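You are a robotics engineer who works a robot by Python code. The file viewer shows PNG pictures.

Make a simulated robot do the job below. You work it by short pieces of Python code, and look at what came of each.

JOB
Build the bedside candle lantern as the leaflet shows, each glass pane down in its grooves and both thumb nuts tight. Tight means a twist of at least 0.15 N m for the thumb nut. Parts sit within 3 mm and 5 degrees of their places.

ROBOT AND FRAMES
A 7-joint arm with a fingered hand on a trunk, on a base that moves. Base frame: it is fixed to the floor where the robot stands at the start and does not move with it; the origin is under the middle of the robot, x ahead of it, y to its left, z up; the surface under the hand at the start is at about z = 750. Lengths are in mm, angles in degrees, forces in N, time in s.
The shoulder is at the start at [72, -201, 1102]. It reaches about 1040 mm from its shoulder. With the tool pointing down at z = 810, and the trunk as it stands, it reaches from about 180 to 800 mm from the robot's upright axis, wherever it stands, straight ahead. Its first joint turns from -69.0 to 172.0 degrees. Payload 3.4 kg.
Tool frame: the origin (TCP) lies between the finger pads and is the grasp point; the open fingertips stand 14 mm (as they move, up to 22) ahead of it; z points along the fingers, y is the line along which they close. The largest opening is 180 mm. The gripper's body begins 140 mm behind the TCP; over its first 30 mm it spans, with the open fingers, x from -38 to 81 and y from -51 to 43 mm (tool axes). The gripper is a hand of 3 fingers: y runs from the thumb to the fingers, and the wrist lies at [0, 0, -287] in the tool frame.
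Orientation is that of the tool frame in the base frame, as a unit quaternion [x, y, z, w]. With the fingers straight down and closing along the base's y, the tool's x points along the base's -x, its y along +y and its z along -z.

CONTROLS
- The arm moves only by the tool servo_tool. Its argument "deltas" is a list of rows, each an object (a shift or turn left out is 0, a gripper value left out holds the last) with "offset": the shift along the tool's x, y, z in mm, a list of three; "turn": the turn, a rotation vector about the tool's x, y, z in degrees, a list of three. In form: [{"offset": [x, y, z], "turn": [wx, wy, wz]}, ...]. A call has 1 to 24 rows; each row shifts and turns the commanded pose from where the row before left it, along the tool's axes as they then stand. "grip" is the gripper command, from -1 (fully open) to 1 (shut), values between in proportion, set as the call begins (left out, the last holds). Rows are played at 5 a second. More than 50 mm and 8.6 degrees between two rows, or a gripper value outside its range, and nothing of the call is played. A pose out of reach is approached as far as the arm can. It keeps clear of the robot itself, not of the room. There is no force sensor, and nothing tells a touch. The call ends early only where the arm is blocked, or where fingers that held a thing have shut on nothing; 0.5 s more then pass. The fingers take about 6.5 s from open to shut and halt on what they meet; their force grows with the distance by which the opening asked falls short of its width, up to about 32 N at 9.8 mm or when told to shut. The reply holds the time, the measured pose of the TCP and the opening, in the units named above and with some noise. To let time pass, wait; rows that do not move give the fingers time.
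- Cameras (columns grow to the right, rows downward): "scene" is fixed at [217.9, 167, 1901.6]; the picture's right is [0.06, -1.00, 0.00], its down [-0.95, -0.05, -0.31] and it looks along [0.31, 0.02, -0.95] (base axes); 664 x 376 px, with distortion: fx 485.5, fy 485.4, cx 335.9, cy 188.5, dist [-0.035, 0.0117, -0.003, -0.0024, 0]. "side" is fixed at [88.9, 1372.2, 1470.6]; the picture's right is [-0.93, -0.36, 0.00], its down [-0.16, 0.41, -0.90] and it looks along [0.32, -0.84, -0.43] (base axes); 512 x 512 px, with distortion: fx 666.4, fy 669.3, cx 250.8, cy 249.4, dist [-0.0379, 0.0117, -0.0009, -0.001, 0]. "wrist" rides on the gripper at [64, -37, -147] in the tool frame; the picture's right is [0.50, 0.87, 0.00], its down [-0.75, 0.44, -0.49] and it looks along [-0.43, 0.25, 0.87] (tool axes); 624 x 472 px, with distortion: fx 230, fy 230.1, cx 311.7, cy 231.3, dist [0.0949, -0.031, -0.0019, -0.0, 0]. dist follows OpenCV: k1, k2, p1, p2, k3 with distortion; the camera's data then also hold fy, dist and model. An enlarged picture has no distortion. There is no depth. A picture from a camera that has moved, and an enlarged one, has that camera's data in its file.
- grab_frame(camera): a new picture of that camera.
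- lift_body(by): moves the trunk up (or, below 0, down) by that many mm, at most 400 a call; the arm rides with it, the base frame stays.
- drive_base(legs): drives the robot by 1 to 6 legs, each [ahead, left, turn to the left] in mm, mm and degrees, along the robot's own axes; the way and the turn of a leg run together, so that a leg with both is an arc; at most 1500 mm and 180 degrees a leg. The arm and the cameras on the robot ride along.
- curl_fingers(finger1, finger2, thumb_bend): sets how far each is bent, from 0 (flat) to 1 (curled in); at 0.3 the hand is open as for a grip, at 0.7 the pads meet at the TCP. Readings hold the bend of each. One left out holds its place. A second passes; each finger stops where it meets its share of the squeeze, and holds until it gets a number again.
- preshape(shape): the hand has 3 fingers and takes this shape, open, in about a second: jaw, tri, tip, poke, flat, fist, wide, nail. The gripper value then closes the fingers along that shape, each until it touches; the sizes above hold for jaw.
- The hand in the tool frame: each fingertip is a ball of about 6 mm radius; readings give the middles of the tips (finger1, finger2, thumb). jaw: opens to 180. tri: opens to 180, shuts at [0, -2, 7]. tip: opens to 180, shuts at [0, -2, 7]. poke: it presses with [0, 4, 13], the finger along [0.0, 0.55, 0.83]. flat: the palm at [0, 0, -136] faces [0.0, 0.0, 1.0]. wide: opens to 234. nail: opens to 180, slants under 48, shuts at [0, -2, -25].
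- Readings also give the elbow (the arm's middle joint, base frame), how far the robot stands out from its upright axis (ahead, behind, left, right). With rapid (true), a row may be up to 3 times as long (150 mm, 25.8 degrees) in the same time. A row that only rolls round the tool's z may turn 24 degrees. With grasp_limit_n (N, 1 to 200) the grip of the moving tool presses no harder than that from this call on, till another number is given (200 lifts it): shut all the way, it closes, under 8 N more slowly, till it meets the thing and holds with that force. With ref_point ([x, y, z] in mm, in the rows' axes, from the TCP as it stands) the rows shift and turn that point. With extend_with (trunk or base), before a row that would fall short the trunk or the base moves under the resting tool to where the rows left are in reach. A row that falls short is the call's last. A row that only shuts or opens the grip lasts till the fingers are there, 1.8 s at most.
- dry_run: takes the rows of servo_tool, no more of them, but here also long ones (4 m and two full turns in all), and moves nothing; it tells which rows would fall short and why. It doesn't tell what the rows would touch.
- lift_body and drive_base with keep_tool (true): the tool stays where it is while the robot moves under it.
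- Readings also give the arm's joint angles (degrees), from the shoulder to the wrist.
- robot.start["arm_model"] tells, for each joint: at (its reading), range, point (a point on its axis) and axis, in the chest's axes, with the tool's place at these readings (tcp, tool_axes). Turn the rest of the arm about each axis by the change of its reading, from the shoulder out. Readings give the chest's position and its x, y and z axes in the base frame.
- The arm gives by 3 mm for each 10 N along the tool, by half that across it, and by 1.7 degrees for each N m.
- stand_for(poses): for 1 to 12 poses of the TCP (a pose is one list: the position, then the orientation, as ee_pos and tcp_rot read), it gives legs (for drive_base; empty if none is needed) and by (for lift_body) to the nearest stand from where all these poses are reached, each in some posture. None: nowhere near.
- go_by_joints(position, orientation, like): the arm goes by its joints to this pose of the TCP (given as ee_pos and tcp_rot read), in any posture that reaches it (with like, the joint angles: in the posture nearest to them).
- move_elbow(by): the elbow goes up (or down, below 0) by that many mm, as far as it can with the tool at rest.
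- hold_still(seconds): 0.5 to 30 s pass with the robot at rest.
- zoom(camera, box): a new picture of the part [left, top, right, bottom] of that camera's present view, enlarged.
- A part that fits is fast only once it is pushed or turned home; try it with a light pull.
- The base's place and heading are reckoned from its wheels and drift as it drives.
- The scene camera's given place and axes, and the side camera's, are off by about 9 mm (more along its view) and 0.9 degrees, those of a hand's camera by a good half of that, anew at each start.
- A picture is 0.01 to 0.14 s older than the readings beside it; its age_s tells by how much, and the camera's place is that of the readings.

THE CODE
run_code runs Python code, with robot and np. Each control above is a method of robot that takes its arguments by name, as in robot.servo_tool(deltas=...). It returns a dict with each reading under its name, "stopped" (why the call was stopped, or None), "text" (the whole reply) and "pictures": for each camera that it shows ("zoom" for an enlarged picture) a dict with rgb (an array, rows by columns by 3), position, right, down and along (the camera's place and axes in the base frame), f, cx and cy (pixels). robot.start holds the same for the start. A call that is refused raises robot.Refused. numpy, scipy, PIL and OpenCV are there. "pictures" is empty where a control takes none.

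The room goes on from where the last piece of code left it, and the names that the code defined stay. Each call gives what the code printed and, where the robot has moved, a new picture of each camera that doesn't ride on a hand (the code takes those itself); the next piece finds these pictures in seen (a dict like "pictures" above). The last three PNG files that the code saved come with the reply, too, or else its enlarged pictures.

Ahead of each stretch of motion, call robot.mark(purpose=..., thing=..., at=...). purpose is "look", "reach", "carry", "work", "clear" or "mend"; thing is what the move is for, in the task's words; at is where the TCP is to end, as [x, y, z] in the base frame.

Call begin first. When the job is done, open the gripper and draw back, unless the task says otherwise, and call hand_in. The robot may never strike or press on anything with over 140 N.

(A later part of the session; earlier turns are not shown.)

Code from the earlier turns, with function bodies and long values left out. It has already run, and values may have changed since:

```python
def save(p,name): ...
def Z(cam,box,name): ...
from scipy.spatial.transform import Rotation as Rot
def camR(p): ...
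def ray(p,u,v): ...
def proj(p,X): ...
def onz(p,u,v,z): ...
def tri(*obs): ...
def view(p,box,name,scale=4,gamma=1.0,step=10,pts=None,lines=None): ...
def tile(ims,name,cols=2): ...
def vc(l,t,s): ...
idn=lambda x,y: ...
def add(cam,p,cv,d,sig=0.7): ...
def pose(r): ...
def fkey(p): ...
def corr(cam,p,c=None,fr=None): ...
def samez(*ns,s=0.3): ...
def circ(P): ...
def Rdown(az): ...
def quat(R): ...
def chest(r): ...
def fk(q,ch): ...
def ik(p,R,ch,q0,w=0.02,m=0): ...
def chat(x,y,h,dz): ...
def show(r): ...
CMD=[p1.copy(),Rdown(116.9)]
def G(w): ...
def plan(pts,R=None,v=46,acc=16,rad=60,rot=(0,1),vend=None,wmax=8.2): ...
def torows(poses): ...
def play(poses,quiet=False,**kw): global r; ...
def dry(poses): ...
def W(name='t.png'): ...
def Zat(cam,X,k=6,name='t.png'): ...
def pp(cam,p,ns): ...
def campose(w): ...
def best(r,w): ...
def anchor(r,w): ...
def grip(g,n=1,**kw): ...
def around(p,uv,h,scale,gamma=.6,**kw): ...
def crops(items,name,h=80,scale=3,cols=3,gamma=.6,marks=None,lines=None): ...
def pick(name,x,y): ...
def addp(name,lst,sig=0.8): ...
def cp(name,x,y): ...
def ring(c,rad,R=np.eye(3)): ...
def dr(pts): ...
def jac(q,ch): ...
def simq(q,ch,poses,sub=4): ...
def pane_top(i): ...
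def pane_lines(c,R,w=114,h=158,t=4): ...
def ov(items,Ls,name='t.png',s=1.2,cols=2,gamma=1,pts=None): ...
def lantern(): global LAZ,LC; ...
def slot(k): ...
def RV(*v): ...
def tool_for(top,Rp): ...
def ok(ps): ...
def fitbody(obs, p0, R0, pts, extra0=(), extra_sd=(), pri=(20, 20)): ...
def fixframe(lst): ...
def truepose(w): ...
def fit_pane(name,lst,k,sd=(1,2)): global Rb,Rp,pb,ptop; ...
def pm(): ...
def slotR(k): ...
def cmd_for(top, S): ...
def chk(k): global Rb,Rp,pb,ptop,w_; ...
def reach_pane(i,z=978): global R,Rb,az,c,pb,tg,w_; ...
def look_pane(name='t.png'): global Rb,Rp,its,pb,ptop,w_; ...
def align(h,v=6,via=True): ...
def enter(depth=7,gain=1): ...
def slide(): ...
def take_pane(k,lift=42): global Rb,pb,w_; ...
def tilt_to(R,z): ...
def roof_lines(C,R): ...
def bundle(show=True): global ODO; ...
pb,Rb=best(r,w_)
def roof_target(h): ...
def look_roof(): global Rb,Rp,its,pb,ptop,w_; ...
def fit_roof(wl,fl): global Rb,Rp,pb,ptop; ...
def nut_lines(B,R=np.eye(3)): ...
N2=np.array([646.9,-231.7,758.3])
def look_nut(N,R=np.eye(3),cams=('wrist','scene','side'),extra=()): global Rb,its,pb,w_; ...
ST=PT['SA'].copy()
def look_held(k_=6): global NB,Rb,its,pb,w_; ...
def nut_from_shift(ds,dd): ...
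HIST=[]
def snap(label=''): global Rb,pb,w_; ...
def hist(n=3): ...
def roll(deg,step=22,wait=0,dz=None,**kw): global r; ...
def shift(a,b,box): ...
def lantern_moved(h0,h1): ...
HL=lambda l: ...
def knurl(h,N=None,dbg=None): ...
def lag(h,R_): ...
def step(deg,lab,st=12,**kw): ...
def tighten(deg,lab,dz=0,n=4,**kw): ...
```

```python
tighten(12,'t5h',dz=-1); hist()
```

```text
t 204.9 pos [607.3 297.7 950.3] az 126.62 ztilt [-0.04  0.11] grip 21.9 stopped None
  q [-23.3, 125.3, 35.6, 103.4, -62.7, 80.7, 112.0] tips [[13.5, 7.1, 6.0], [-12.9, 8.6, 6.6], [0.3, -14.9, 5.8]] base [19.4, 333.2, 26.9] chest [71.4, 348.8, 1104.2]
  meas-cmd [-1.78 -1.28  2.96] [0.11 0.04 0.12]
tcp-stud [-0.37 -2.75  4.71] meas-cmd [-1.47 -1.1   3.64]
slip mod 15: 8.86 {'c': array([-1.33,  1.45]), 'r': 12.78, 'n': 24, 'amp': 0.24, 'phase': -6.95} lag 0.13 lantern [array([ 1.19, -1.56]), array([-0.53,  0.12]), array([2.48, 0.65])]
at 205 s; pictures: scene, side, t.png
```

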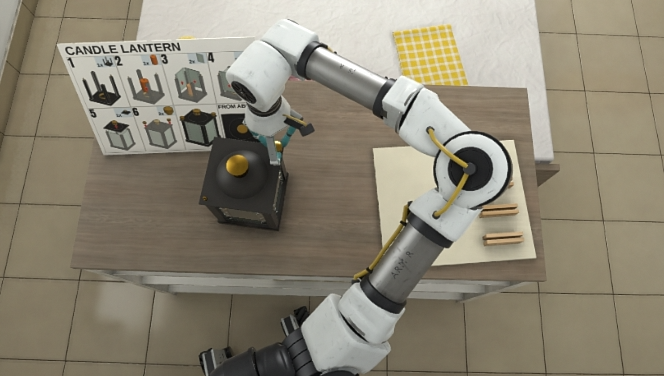

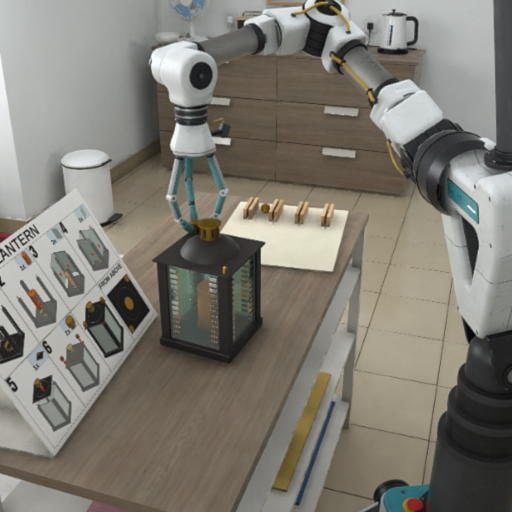

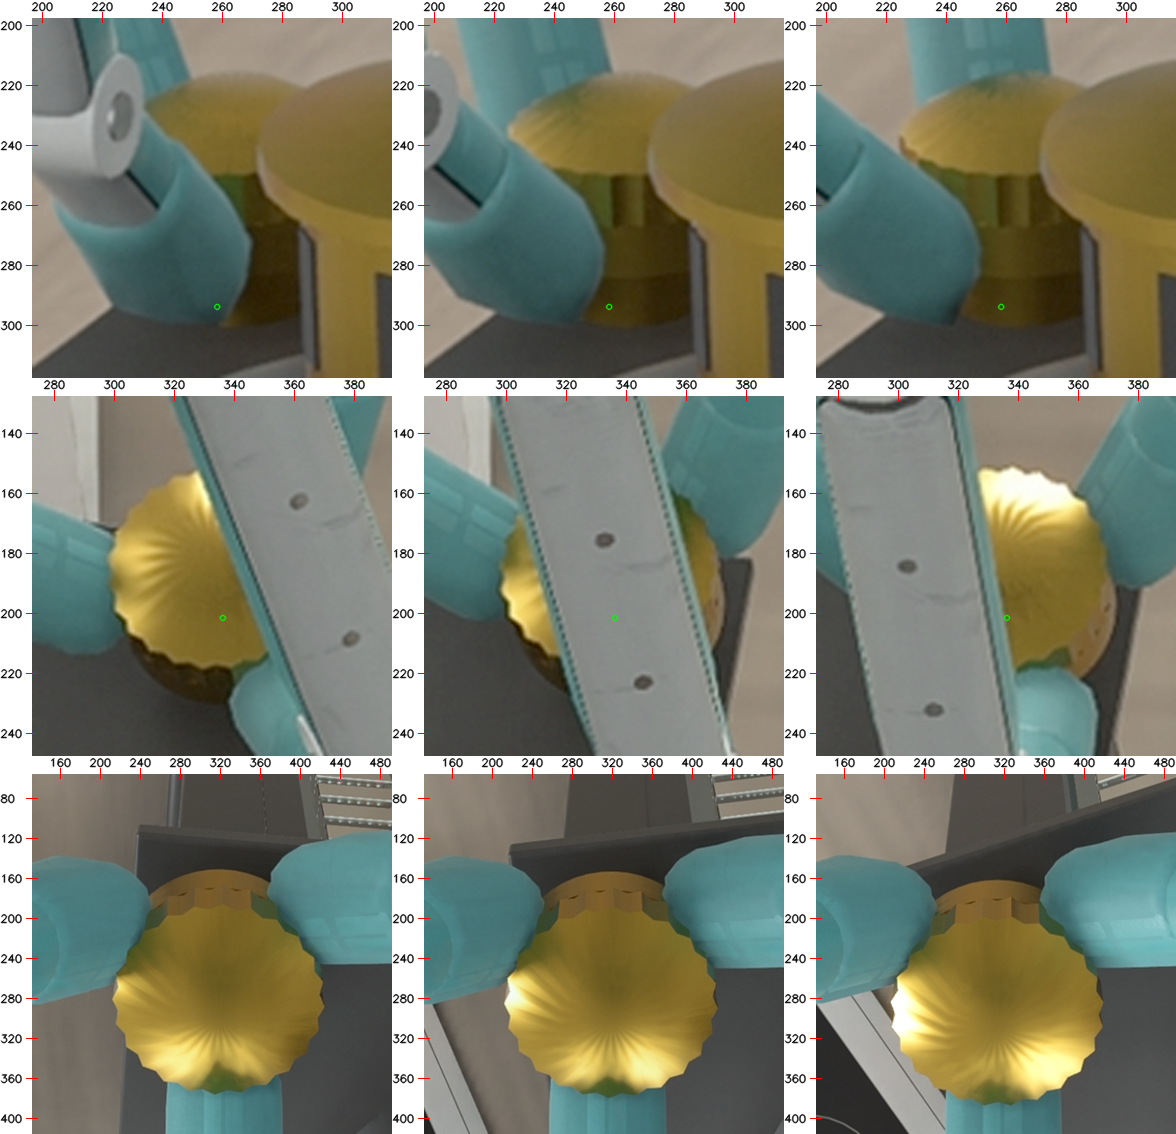

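```python
roll(-50,wait=1,dz=[-1.0,-1.0,4.8],grip=G(33)); snap('back5'); print(knurl(HIST[-1],24))
```

```text
t 207.5 pos [606.3 301.4 954.5] az 176.27 ztilt [0.01 0.32] grip 32.9 stopped None
  q [-27.2, 123.0, 41.4, 103.2, -65.1, 83.5, 63.7] tips [[19.3, 11.1, 6.3], [-18.6, 10.9, 7.3], [-0.9, -22.8, 7.0]] base [19.4, 333.3, 27.0] chest [71.7, 350.6, 1105.5]
  meas-cmd [-1.78  3.42  2.36] [ 0.32 -0.01 -0.23]
tcp-stud [-2.07 -0.17  8.41] meas-cmd [-2.17  2.49  2.53]
{'c': array([1.12, 0.17]), 'r': 12.57, 'n': 24, 'amp': 0.25, 'phase': -2.75}
at 208 s; pictures: scene, side, t.png
```

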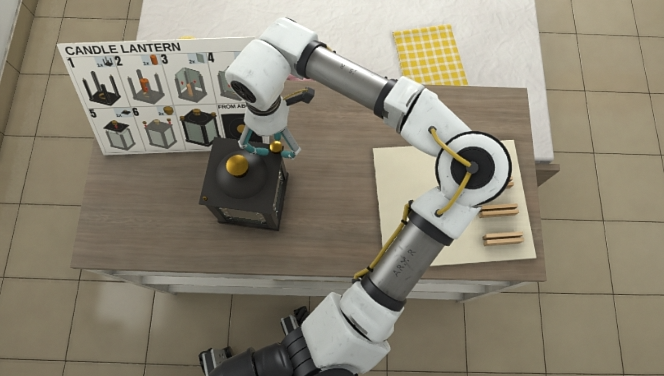

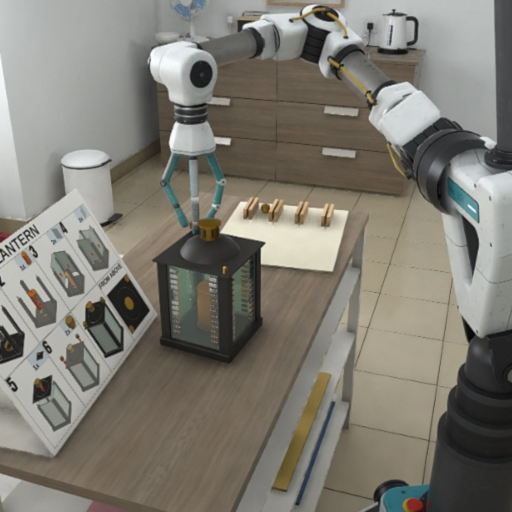

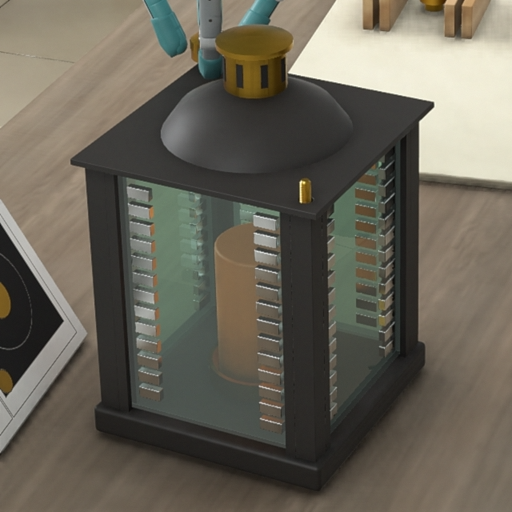

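```python
def tighten(deg,lab,dz=0,n=4,wait=0,**kw):
    k0=knurl(HIST[-1],24); p,S=CMD[0].copy(),CMD[1].copy(); ps=[(p,S)]*wait
    if dz: ps+=[(p+[0,0,dz*f],S) for f in (.45,.85)]
    ps+=[(p+[0,0,dz],S@RV(0,0,deg*(i+1)/n)) for i in range(n)]
    play(ps,**kw); snap(lab); k1=knurl(HIST[-1],24)
    print('slip mod 15:',round((k0['phase']-k1['phase']+2)%15-2,2),k1,'lag',round(lag(HIST[-1],CMD[1]),2),'lantern',lantern_moved(HIST[0],HIST[-1]))
tighten(12,'t6a',dz=-2.0,wait=2,grip=1,grasp_limit_n=32); hist()
```

```text
t 210.3 pos [607.9 299.7 951.2] az 164.73 ztilt [0.04 0.32] grip 22.0 stopped None
  q [-25.8, 123.5, 39.4, 103.5, -64.6, 82.5, 75.0] tips [[16.4, 6.5, 6.4], [-9.8, 8.3, 5.6], [0.3, -14.0, 4.5]] base [19.4, 333.2, 26.9] chest [72.3, 351.5, 1105.8]
  meas-cmd [-0.18  1.72  1.06] [ 0.32 -0.04  0.23]
tcp-stud [-0.5  -0.7   5.46] meas-cmd [-0.6   1.95  1.59]
slip mod 15: 10.7 {'c': array([1.13, 1.15]), 'r': 12.7, 'n': 24, 'amp': 0.24, 'phase': 1.55} lag 0.12 lantern [array([ 0.83, -2.35]), array([-1.51,  0.02]), array([2.84, 0.74])]
at 210 s; pictures: scene, side, t.png
```

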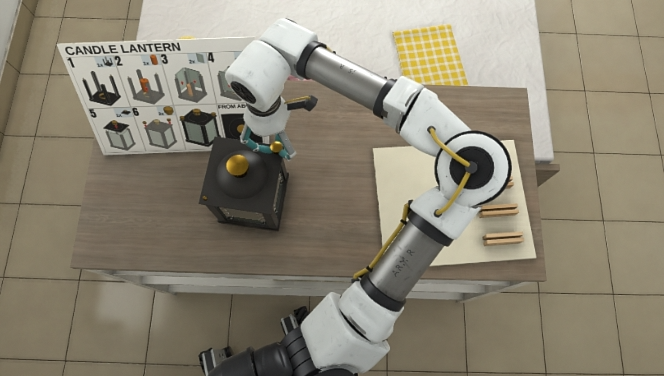

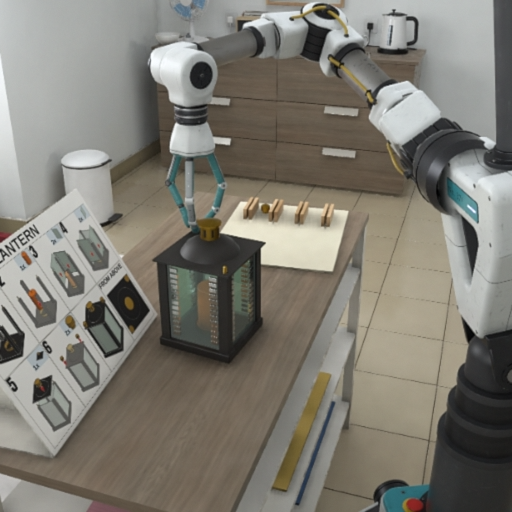

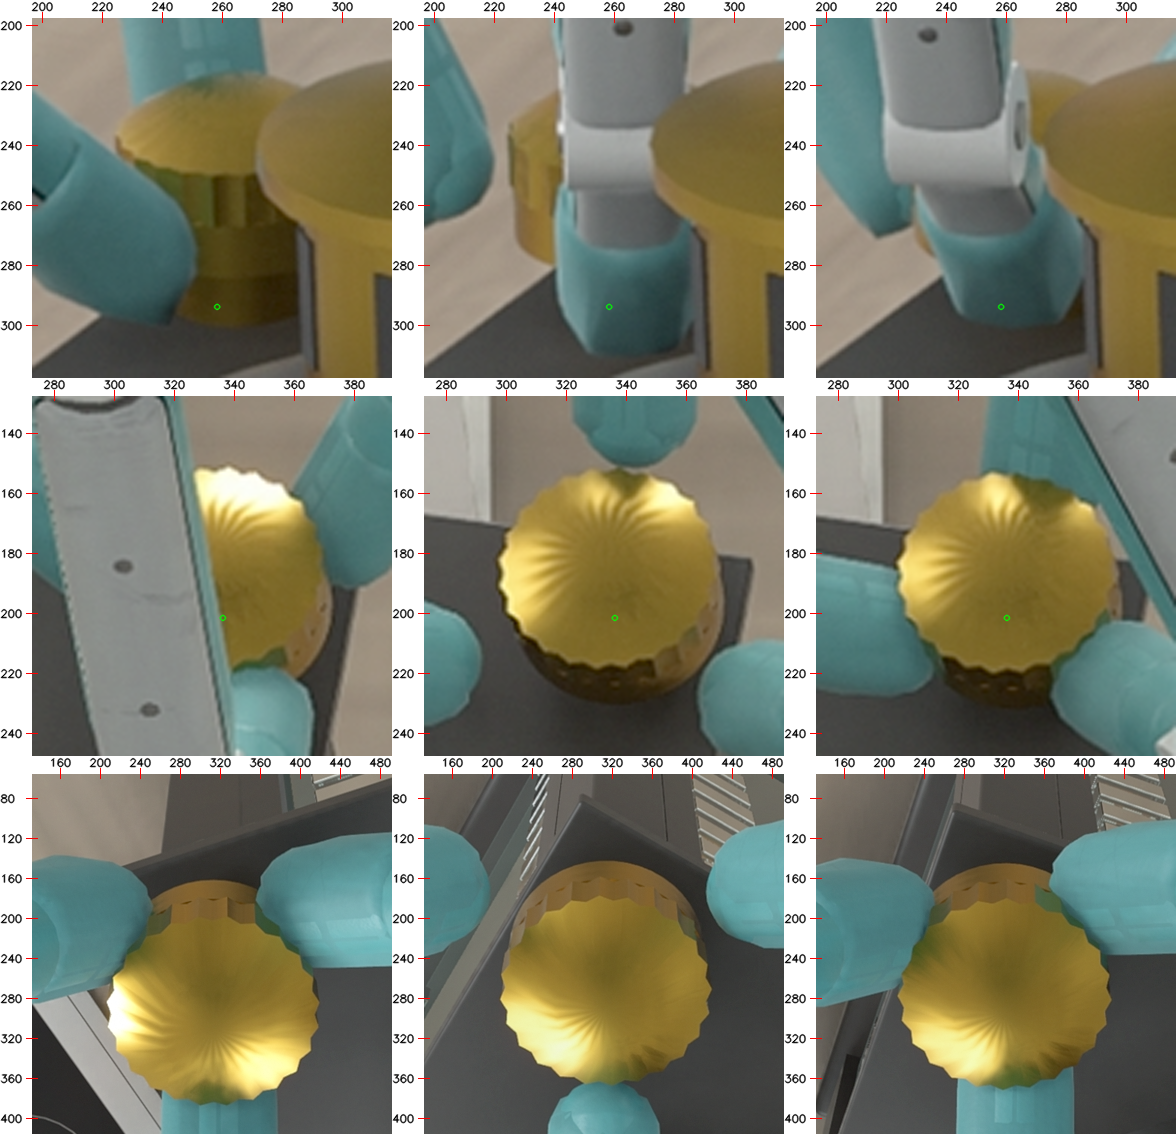

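```python
tighten(12.5,'t6b',dz=-3.5); hist()
```

```text
t 212.1 pos [606.6 300.3 951.1] az 152.67 ztilt [-0.16  0.04] grip 22.2 stopped None
  q [-25.6, 124.1, 38.4, 103.2, -64.0, 82.0, 86.6] tips [[16.4, 4.9, 6.3], [-9.6, 10.2, 6.6], [0.3, -14.0, 4.5]] base [19.4, 333.3, 27.0] chest [72.4, 350.2, 1106.0]
  meas-cmd [-1.48  2.32  4.46] [0.04 0.16 0.67]
tcp-stud [-2.23 -1.48  5.28] meas-cmd [-2.33  1.18  4.91]
slip mod 15: 9.15 {'c': array([-0.02,  1.1 ]), 'r': 12.77, 'n': 24, 'amp': 0.23, 'phase': 7.4} lag 0.68 lantern [array([ 0.82, -2.37]), array([-1.56, -0.04]), array([2.85, 0.75])]
at 212 s; pictures: scene, side, t.png
```

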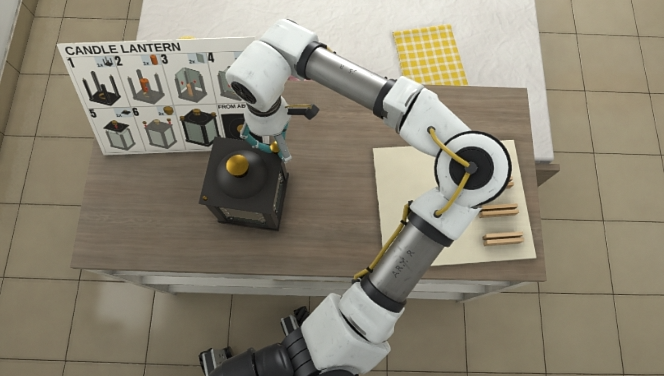

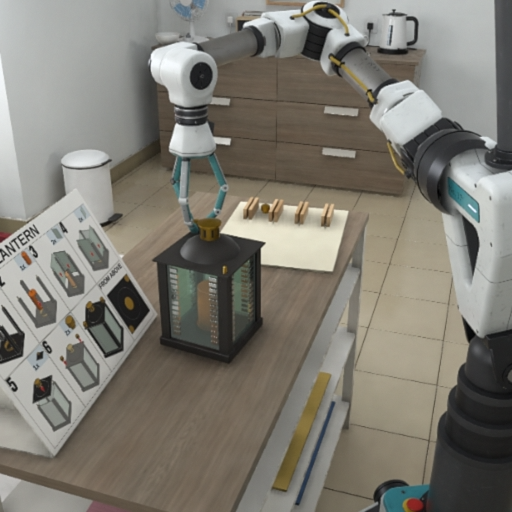

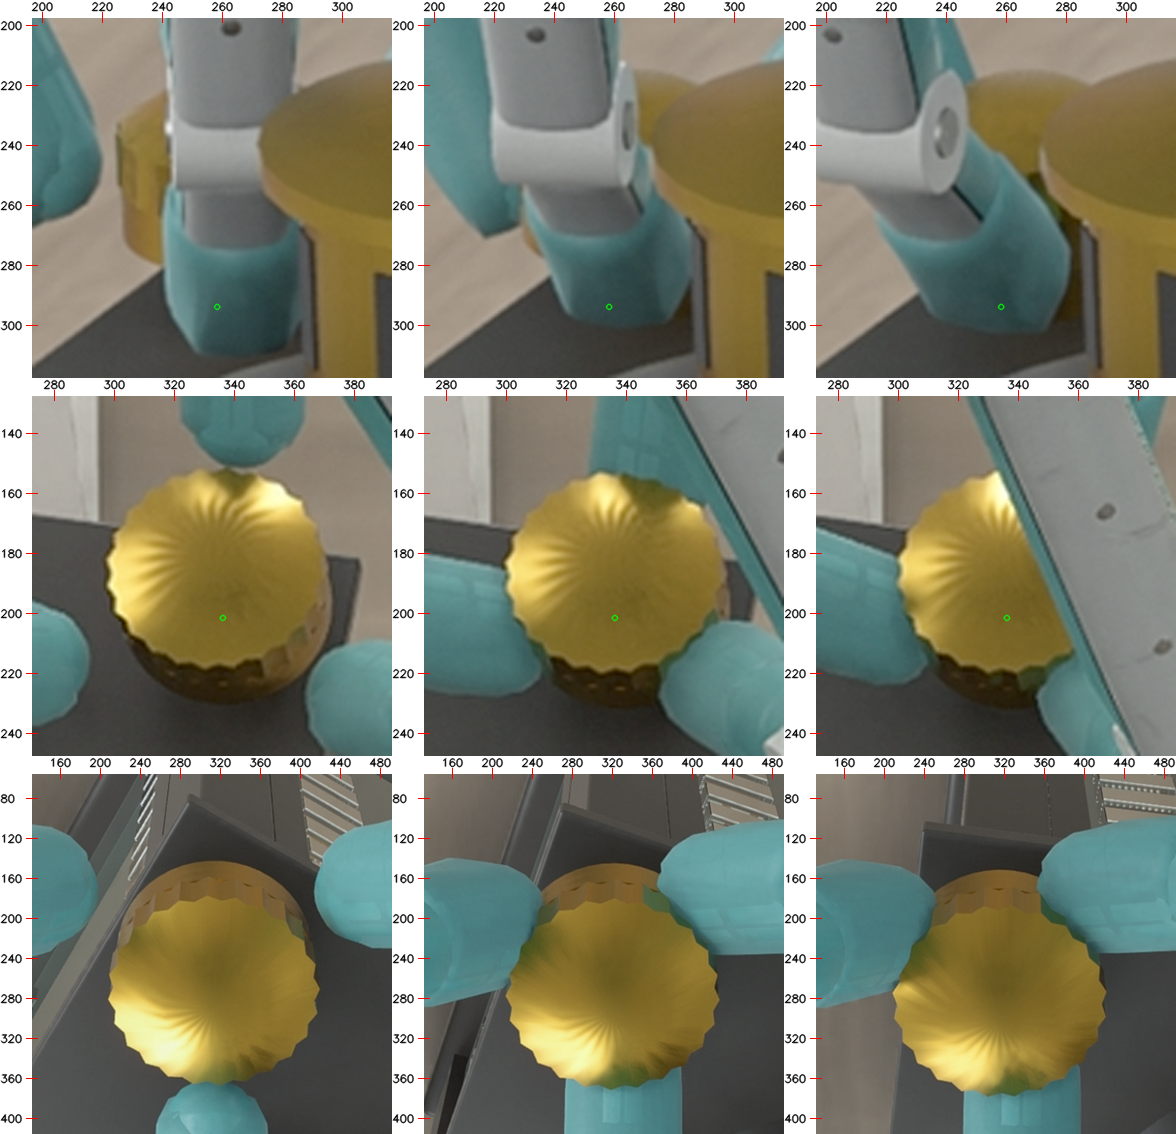

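```python
tighten(10,'t6c'); hist()
```

```text
t 213.4 pos [606.3 300.3 951. ] az 142.82 ztilt [-0.26  0.  ] grip 22.4 stopped None
  q [-24.7, 124.9, 36.8, 103.2, -63.3, 81.1, 96.1] tips [[15.0, 5.1, 5.1], [-10.0, 8.6, 6.1], [0.3, -14.0, 4.5]] base [19.4, 333.3, 26.9] chest [72.1, 349.8, 1106.0]
  meas-cmd [-1.78  2.32  4.36] [0.   0.26 0.82]
tcp-stud [-2.21 -0.33  5.58] meas-cmd [-2.31  2.33  5.21]
slip mod 15: 0.48 {'c': array([-0.06,  0.84]), 'r': 12.79, 'n': 24, 'amp': 0.24, 'phase': 6.92} lag 0.82 lantern [array([ 0.83, -2.34]), array([-1.5 , -0.01]), array([2.94, 0.74])]
at 213 s; pictures: scene, side, t.png
```

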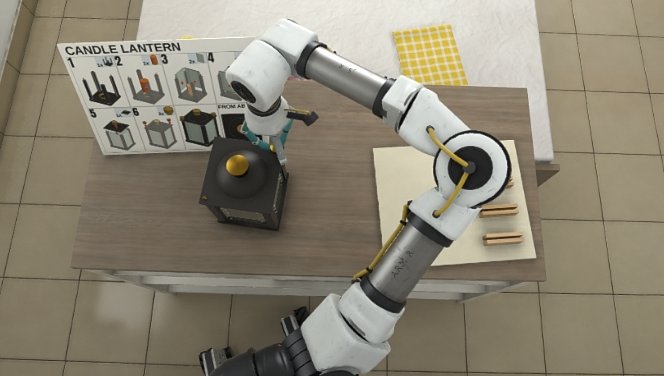

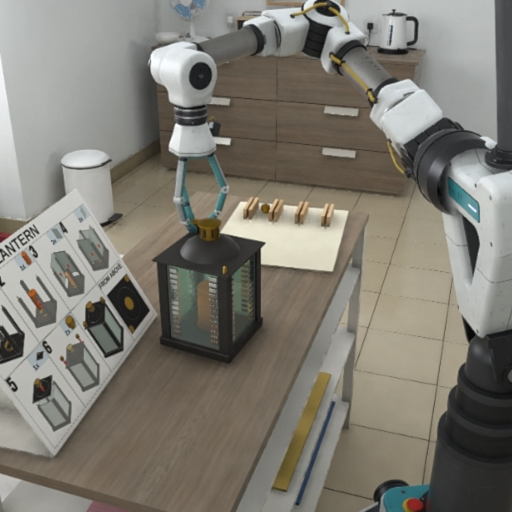

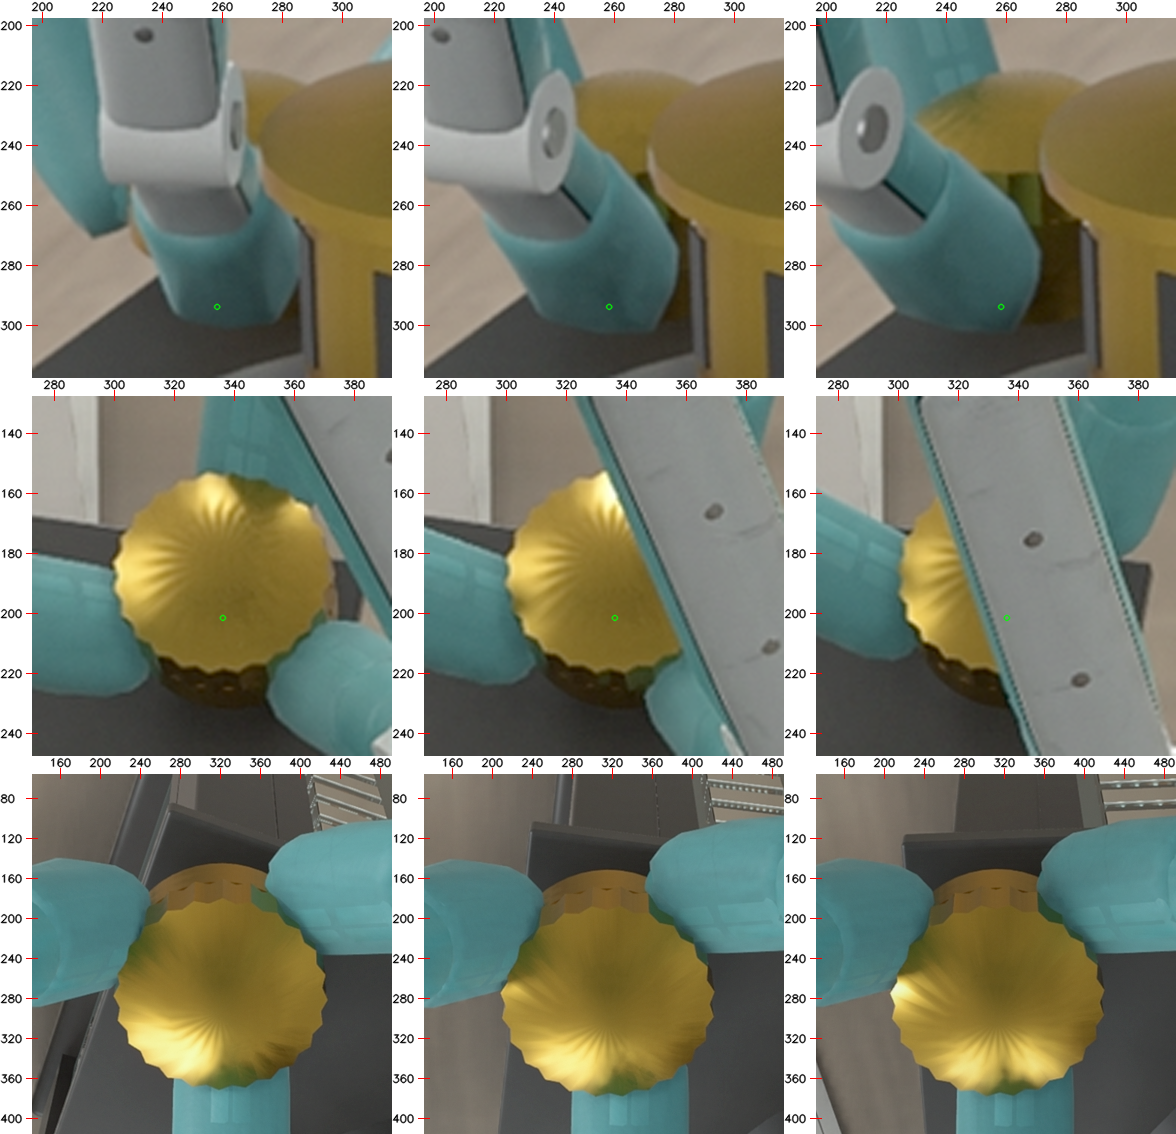

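```python
wa=Z('wrist',[150,0,474,245],'t.png')
robot.mark(purpose='clear',thing='thumb nut',at=(pb+[0,0,50]).tolist())
r=play([(CMD[0]+[0,0,z],CMD[1].copy()) for z in (1.5,3,4,4,4)],grip=G(35)); snap('rel'); print(knurl(HIST[-1],24),'lag',lag(HIST[-1],CMD[1]))
h=HL('t5c'); q=corr('side',h['side']); A=campose(h['wrist'])[1]; u=-A[:,1]; B0=ST-[0,0,12.8]
Lg=[np.array([B0+u*a+[0,0,z] for z in (0,50)]) for a in range(10,51,5)]+[np.array([B0+u*a+[0,0,z] for a in (10,50)]) for z in range(0,51,5)]
view(h['side'],[80,120,290,320],'a.png',4.5,.8,20,lines=[proj(q,L) for L in Lg]); print('tcp above foot',h['pb']-B0)
s_=Zat('scene',N2,6); d_=Zat('side',N2,6); view(s_,[160,50,520,330],'b.png',3.5,1,20); view(d_,[130,150,380,340],'t.png',5,1,20)
```

```text
t 214.8 pos [604.8 300.5 951.2] az 142.10 ztilt [-0.1  -0.05] grip 35.6 stopped None
  q [-24.2, 124.9, 36.7, 103.5, -63.2, 81.2, 97.0] tips [[19.7, 10.6, 6.7], [-20.6, 11.3, 5.9], [-0.1, -24.2, 6.7]] base [19.4, 333.3, 27.0] chest [73.5, 350.9, 1105.5]
  meas-cmd [-3.28  2.52  0.56] [-0.05  0.1   0.1 ]
tcp-stud [-2.6  -0.59  5.87] meas-cmd [-2.7   2.07  1.5 ]
{'c': array([ 0.58, -0.97]), 'r': 12.68, 'n': 24, 'amp': 0.23, 'phase': 5.92} lag -0.01804458706726689
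tcp above foot [ 0.13  0.7  19.67]
at 215 s; pictures: scene, side, a.png, b.png, t.png
```

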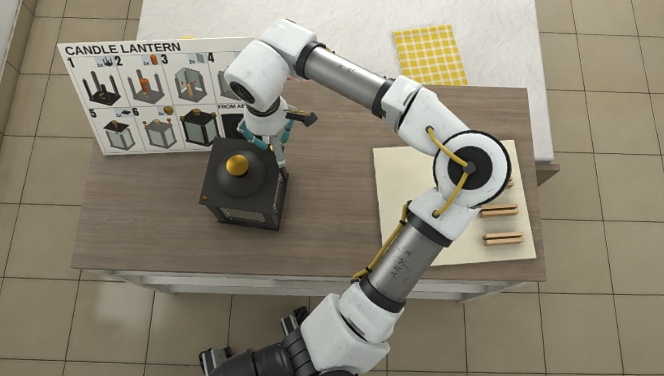

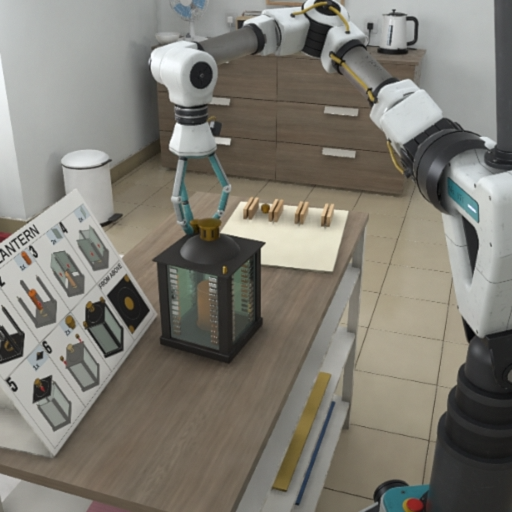

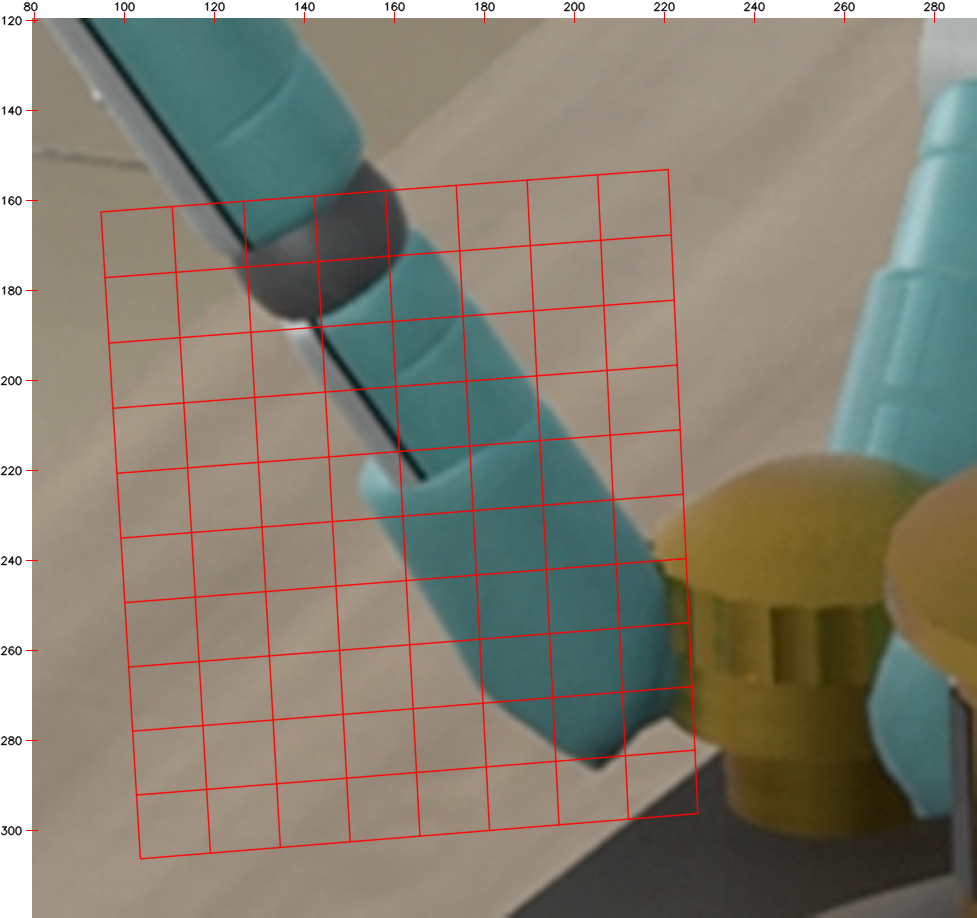

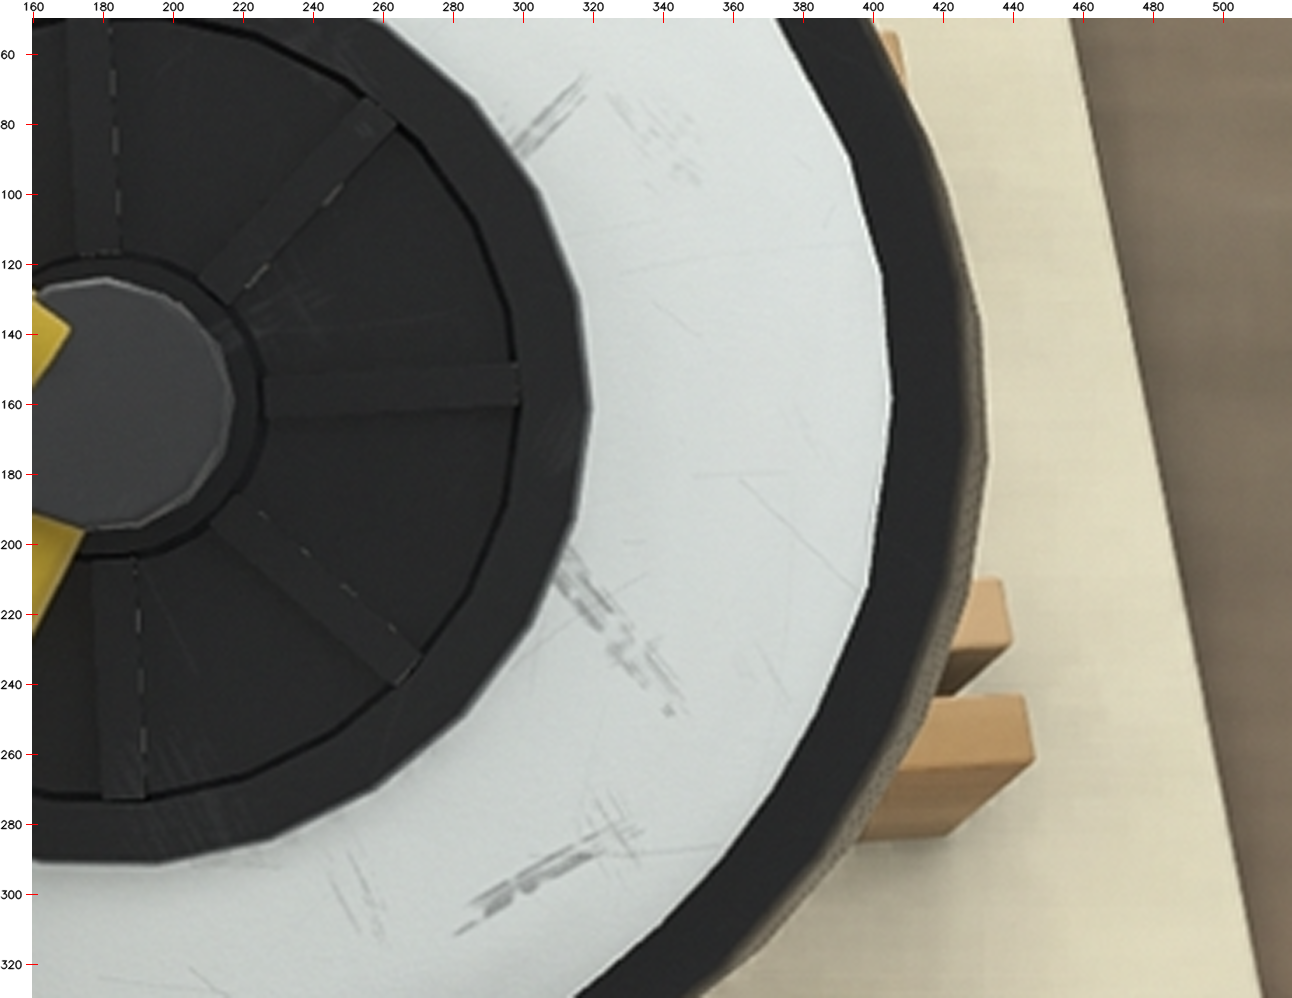

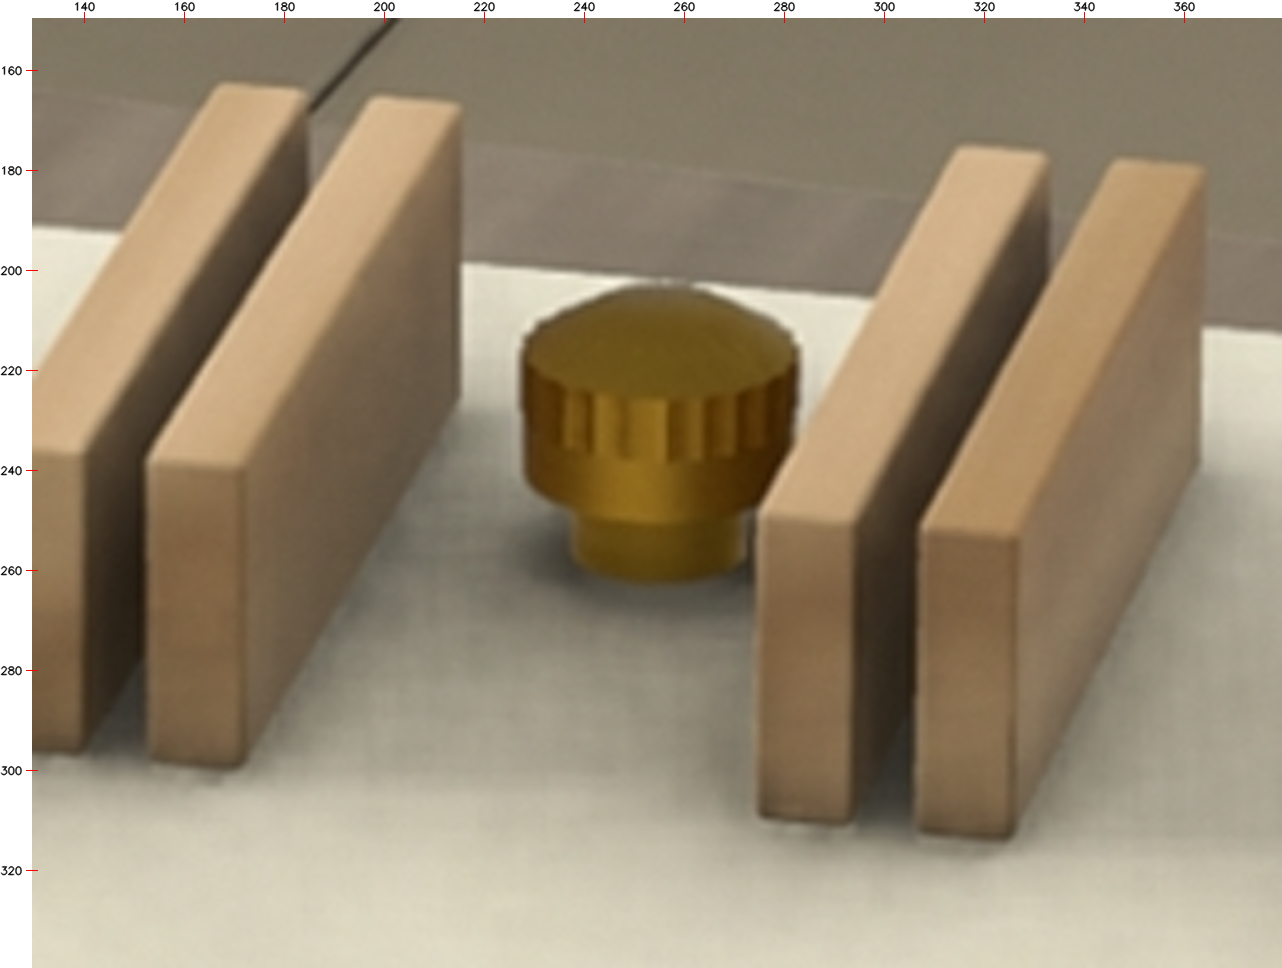

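```python
q=corr('side',d_); c_=vc(130,150,5); Rg=Rdown(277.3)
for nm,xy,z in (('s1 foot',(243,769),758.3),('s2 foot',(758,820),758.3),('s1 far foot',(461,403),758.3),('s1 top',(245,466),788.3),('s2 top',(757,516),788.3),('s1 far top',(462,102),788.3),('s2 far top',(959,145),788.3)):
    print(nm,Rg.T@(onz(q,*c_(*xy),z)-N2))
OFF=np.array([-1.5,1.5,2.0]); tg=N2+15.5*Rg[:,1]+[0,0,25.5]; t=tg+[0,0,34]-OFF
robot.mark(purpose='reach',thing='thumb nut',at=tg.tolist())
ps=plan([CMD[0]+[0,0,48],[625,150,985],t+[0,0,50],t],Rg,rad=[22,80,45],rot=(.07,.9),acc=12,vend=5); print(len(ps))
assert len(ps)<=24 and ok(ps)
r=play(ps); w_=W('a.png'); pb,Rb=best(r,w_); print(Rg.T@(pb-tg))
```

```text
s1 foot [ 25.88 -57.21   0.  ]
s2 foot [-21.26 -58.13   0.  ]
s1 far foot [25.4  30.78  0.  ]
s1 top [ 25.26 -58.94 -30.  ]
s2 top [-21.27 -60.08 -30.  ]
s1 far top [ 25.43  30.88 -30.  ]
s2 far top [-21.46  30.54 -30.  ]
23
t 220.2 pos [ 648.4 -246.3  817.7] az 277.45 ztilt [-0.12  0.11] grip 36.1 stopped None
  q [-40.6, 73.7, 71.7, 63.4, -108.6, 102.4, -113.7] tips [[21.1, 12.6, 7.3], [-20.9, 12.6, 7.2], [-0.1, -24.2, 6.7]] base [19.4, 333.3, 26.9] chest [72.1, 348.3, 1104.1]
  meas-cmd [-1.97  2.27  1.9 ] [0.11 0.12 0.15]
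[ -1.21  -0.08 -34.03]
at 220 s; pictures: scene, side, a.png
```

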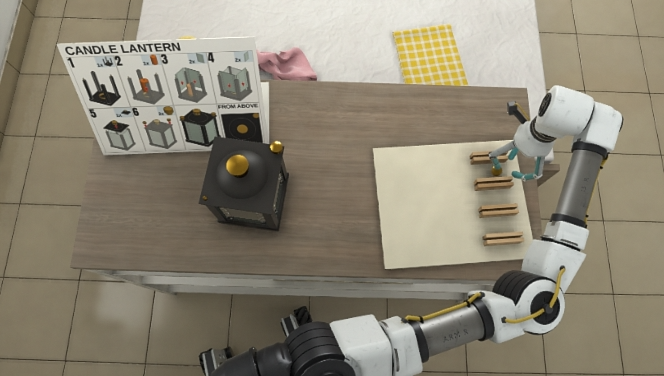

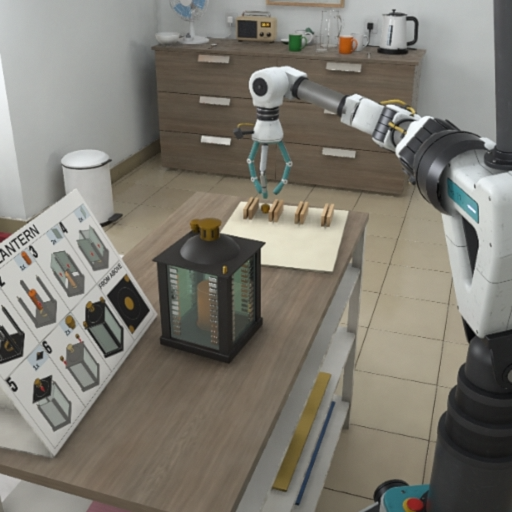

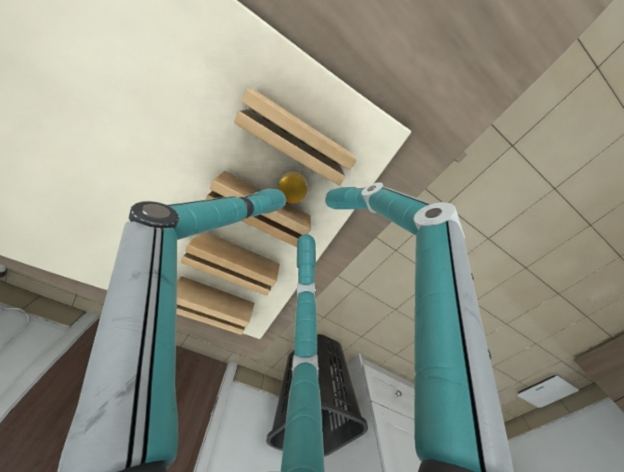

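```python
n2b=Z('wrist',[215,110,365,250],'t.png')
r=robot.curl_fingers(finger1=0.692,finger2=0.692,thumb_bend=0.567); show(r); print(r['bend'])
w_=W(); pb,Rb=best(r,w_); print(Rg.T@(pb-tg))
SL=[np.array([N2+Rg@[x,y,-30] for y in (-59,31)]) for x in (25.4,-21.3)]
ov([('wrist',n2b),('wrist',Z('wrist',[215,110,365,250],'t.png')),('side',Zat('side',N2+[0,0,30],6)),('scene',Zat('scene',N2+[0,0,30],6))],nut_lines(N2)[1:3]+SL,s=1.25)
```

```text
t 221.1 pos [ 648.2 -246.3  817.4] az 277.45 ztilt [-0.12  0.11] grip 28.0 stopped None
  q [-40.5, 73.6, 71.7, 63.5, -108.7, 102.4, -113.7] tips [[7.2, 4.3, 6.6], [-7.6, 4.0, 6.9], [0.3, -37.6, 8.0]] base [19.4, 333.3, 27.0] chest [72.2, 348.3, 1104.1]
[0.69, 0.69, 0.56]
[ -1.44  -0.12 -33.72]
at 221 s; pictures: scene, side, t.png
```

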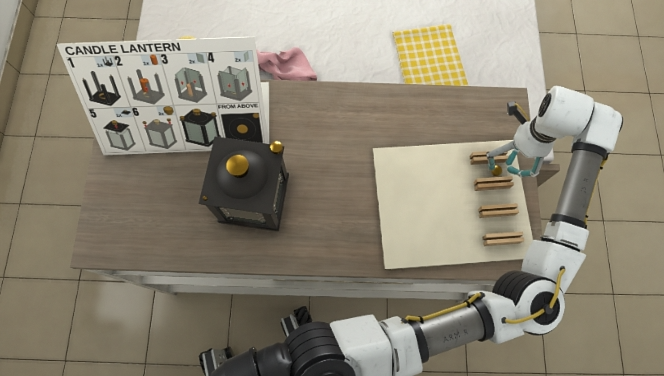

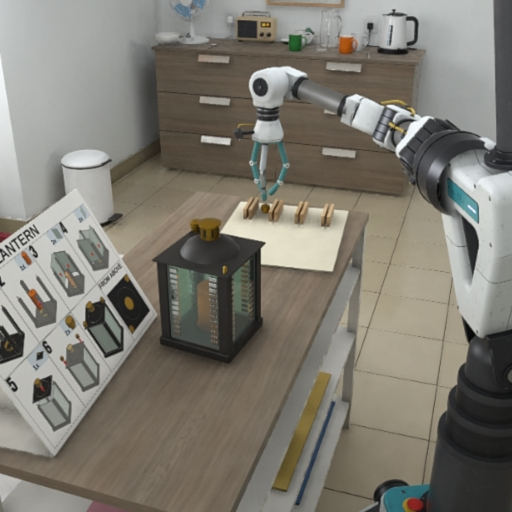

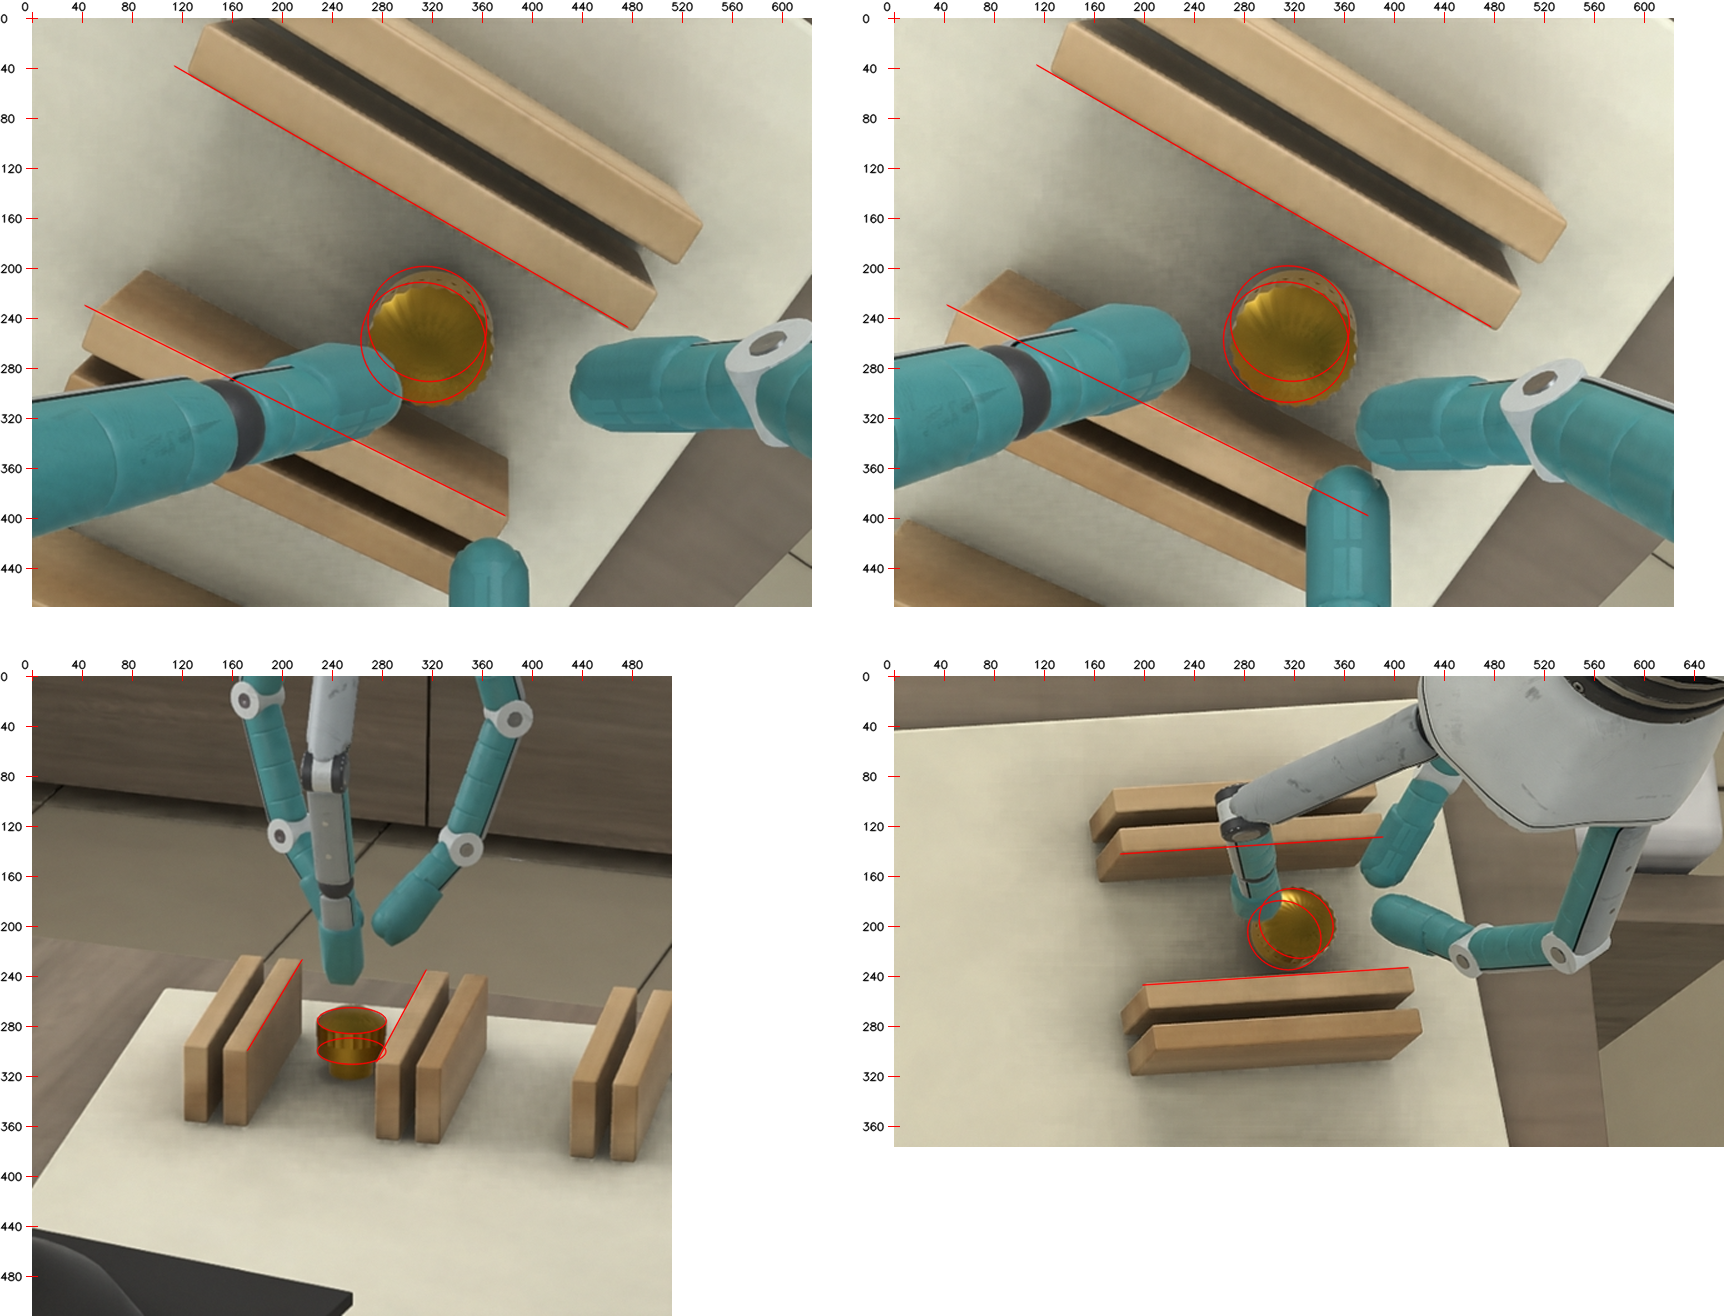

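```python
import inspect
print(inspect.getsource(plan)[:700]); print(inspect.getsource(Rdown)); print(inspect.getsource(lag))
show(r); print(Rg)
look_nut(N2,extra=SL)
print(pb, Rg.T@(N2-pb), np.degrees(Rot.from_matrix(Rb@CMD[1].T).as_rotvec()))
save(w_,'w.png')
```

```text
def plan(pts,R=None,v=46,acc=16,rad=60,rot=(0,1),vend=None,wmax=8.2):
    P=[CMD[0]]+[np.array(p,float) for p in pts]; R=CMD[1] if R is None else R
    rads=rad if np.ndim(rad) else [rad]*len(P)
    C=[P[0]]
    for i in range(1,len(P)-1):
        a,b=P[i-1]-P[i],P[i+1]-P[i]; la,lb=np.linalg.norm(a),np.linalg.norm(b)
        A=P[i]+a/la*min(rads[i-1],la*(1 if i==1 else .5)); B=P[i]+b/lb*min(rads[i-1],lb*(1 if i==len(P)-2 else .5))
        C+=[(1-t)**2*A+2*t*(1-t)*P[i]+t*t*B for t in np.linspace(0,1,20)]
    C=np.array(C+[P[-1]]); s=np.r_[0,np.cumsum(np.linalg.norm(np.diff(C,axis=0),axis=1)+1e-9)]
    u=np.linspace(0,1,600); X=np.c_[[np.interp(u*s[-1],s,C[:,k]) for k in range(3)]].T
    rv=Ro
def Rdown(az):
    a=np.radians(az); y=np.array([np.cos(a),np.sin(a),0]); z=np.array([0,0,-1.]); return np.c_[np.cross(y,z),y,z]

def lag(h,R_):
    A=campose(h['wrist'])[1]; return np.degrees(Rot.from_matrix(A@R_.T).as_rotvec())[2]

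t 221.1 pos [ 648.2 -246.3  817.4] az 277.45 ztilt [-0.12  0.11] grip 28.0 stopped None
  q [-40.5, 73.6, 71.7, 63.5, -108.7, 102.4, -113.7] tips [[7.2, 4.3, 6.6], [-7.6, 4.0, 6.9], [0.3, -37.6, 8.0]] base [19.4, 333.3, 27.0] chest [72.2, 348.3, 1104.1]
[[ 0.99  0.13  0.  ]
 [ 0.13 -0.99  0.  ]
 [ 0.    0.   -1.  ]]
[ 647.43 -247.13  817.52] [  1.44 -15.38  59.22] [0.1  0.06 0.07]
at 221 s; pictures: t.png, w.png
```

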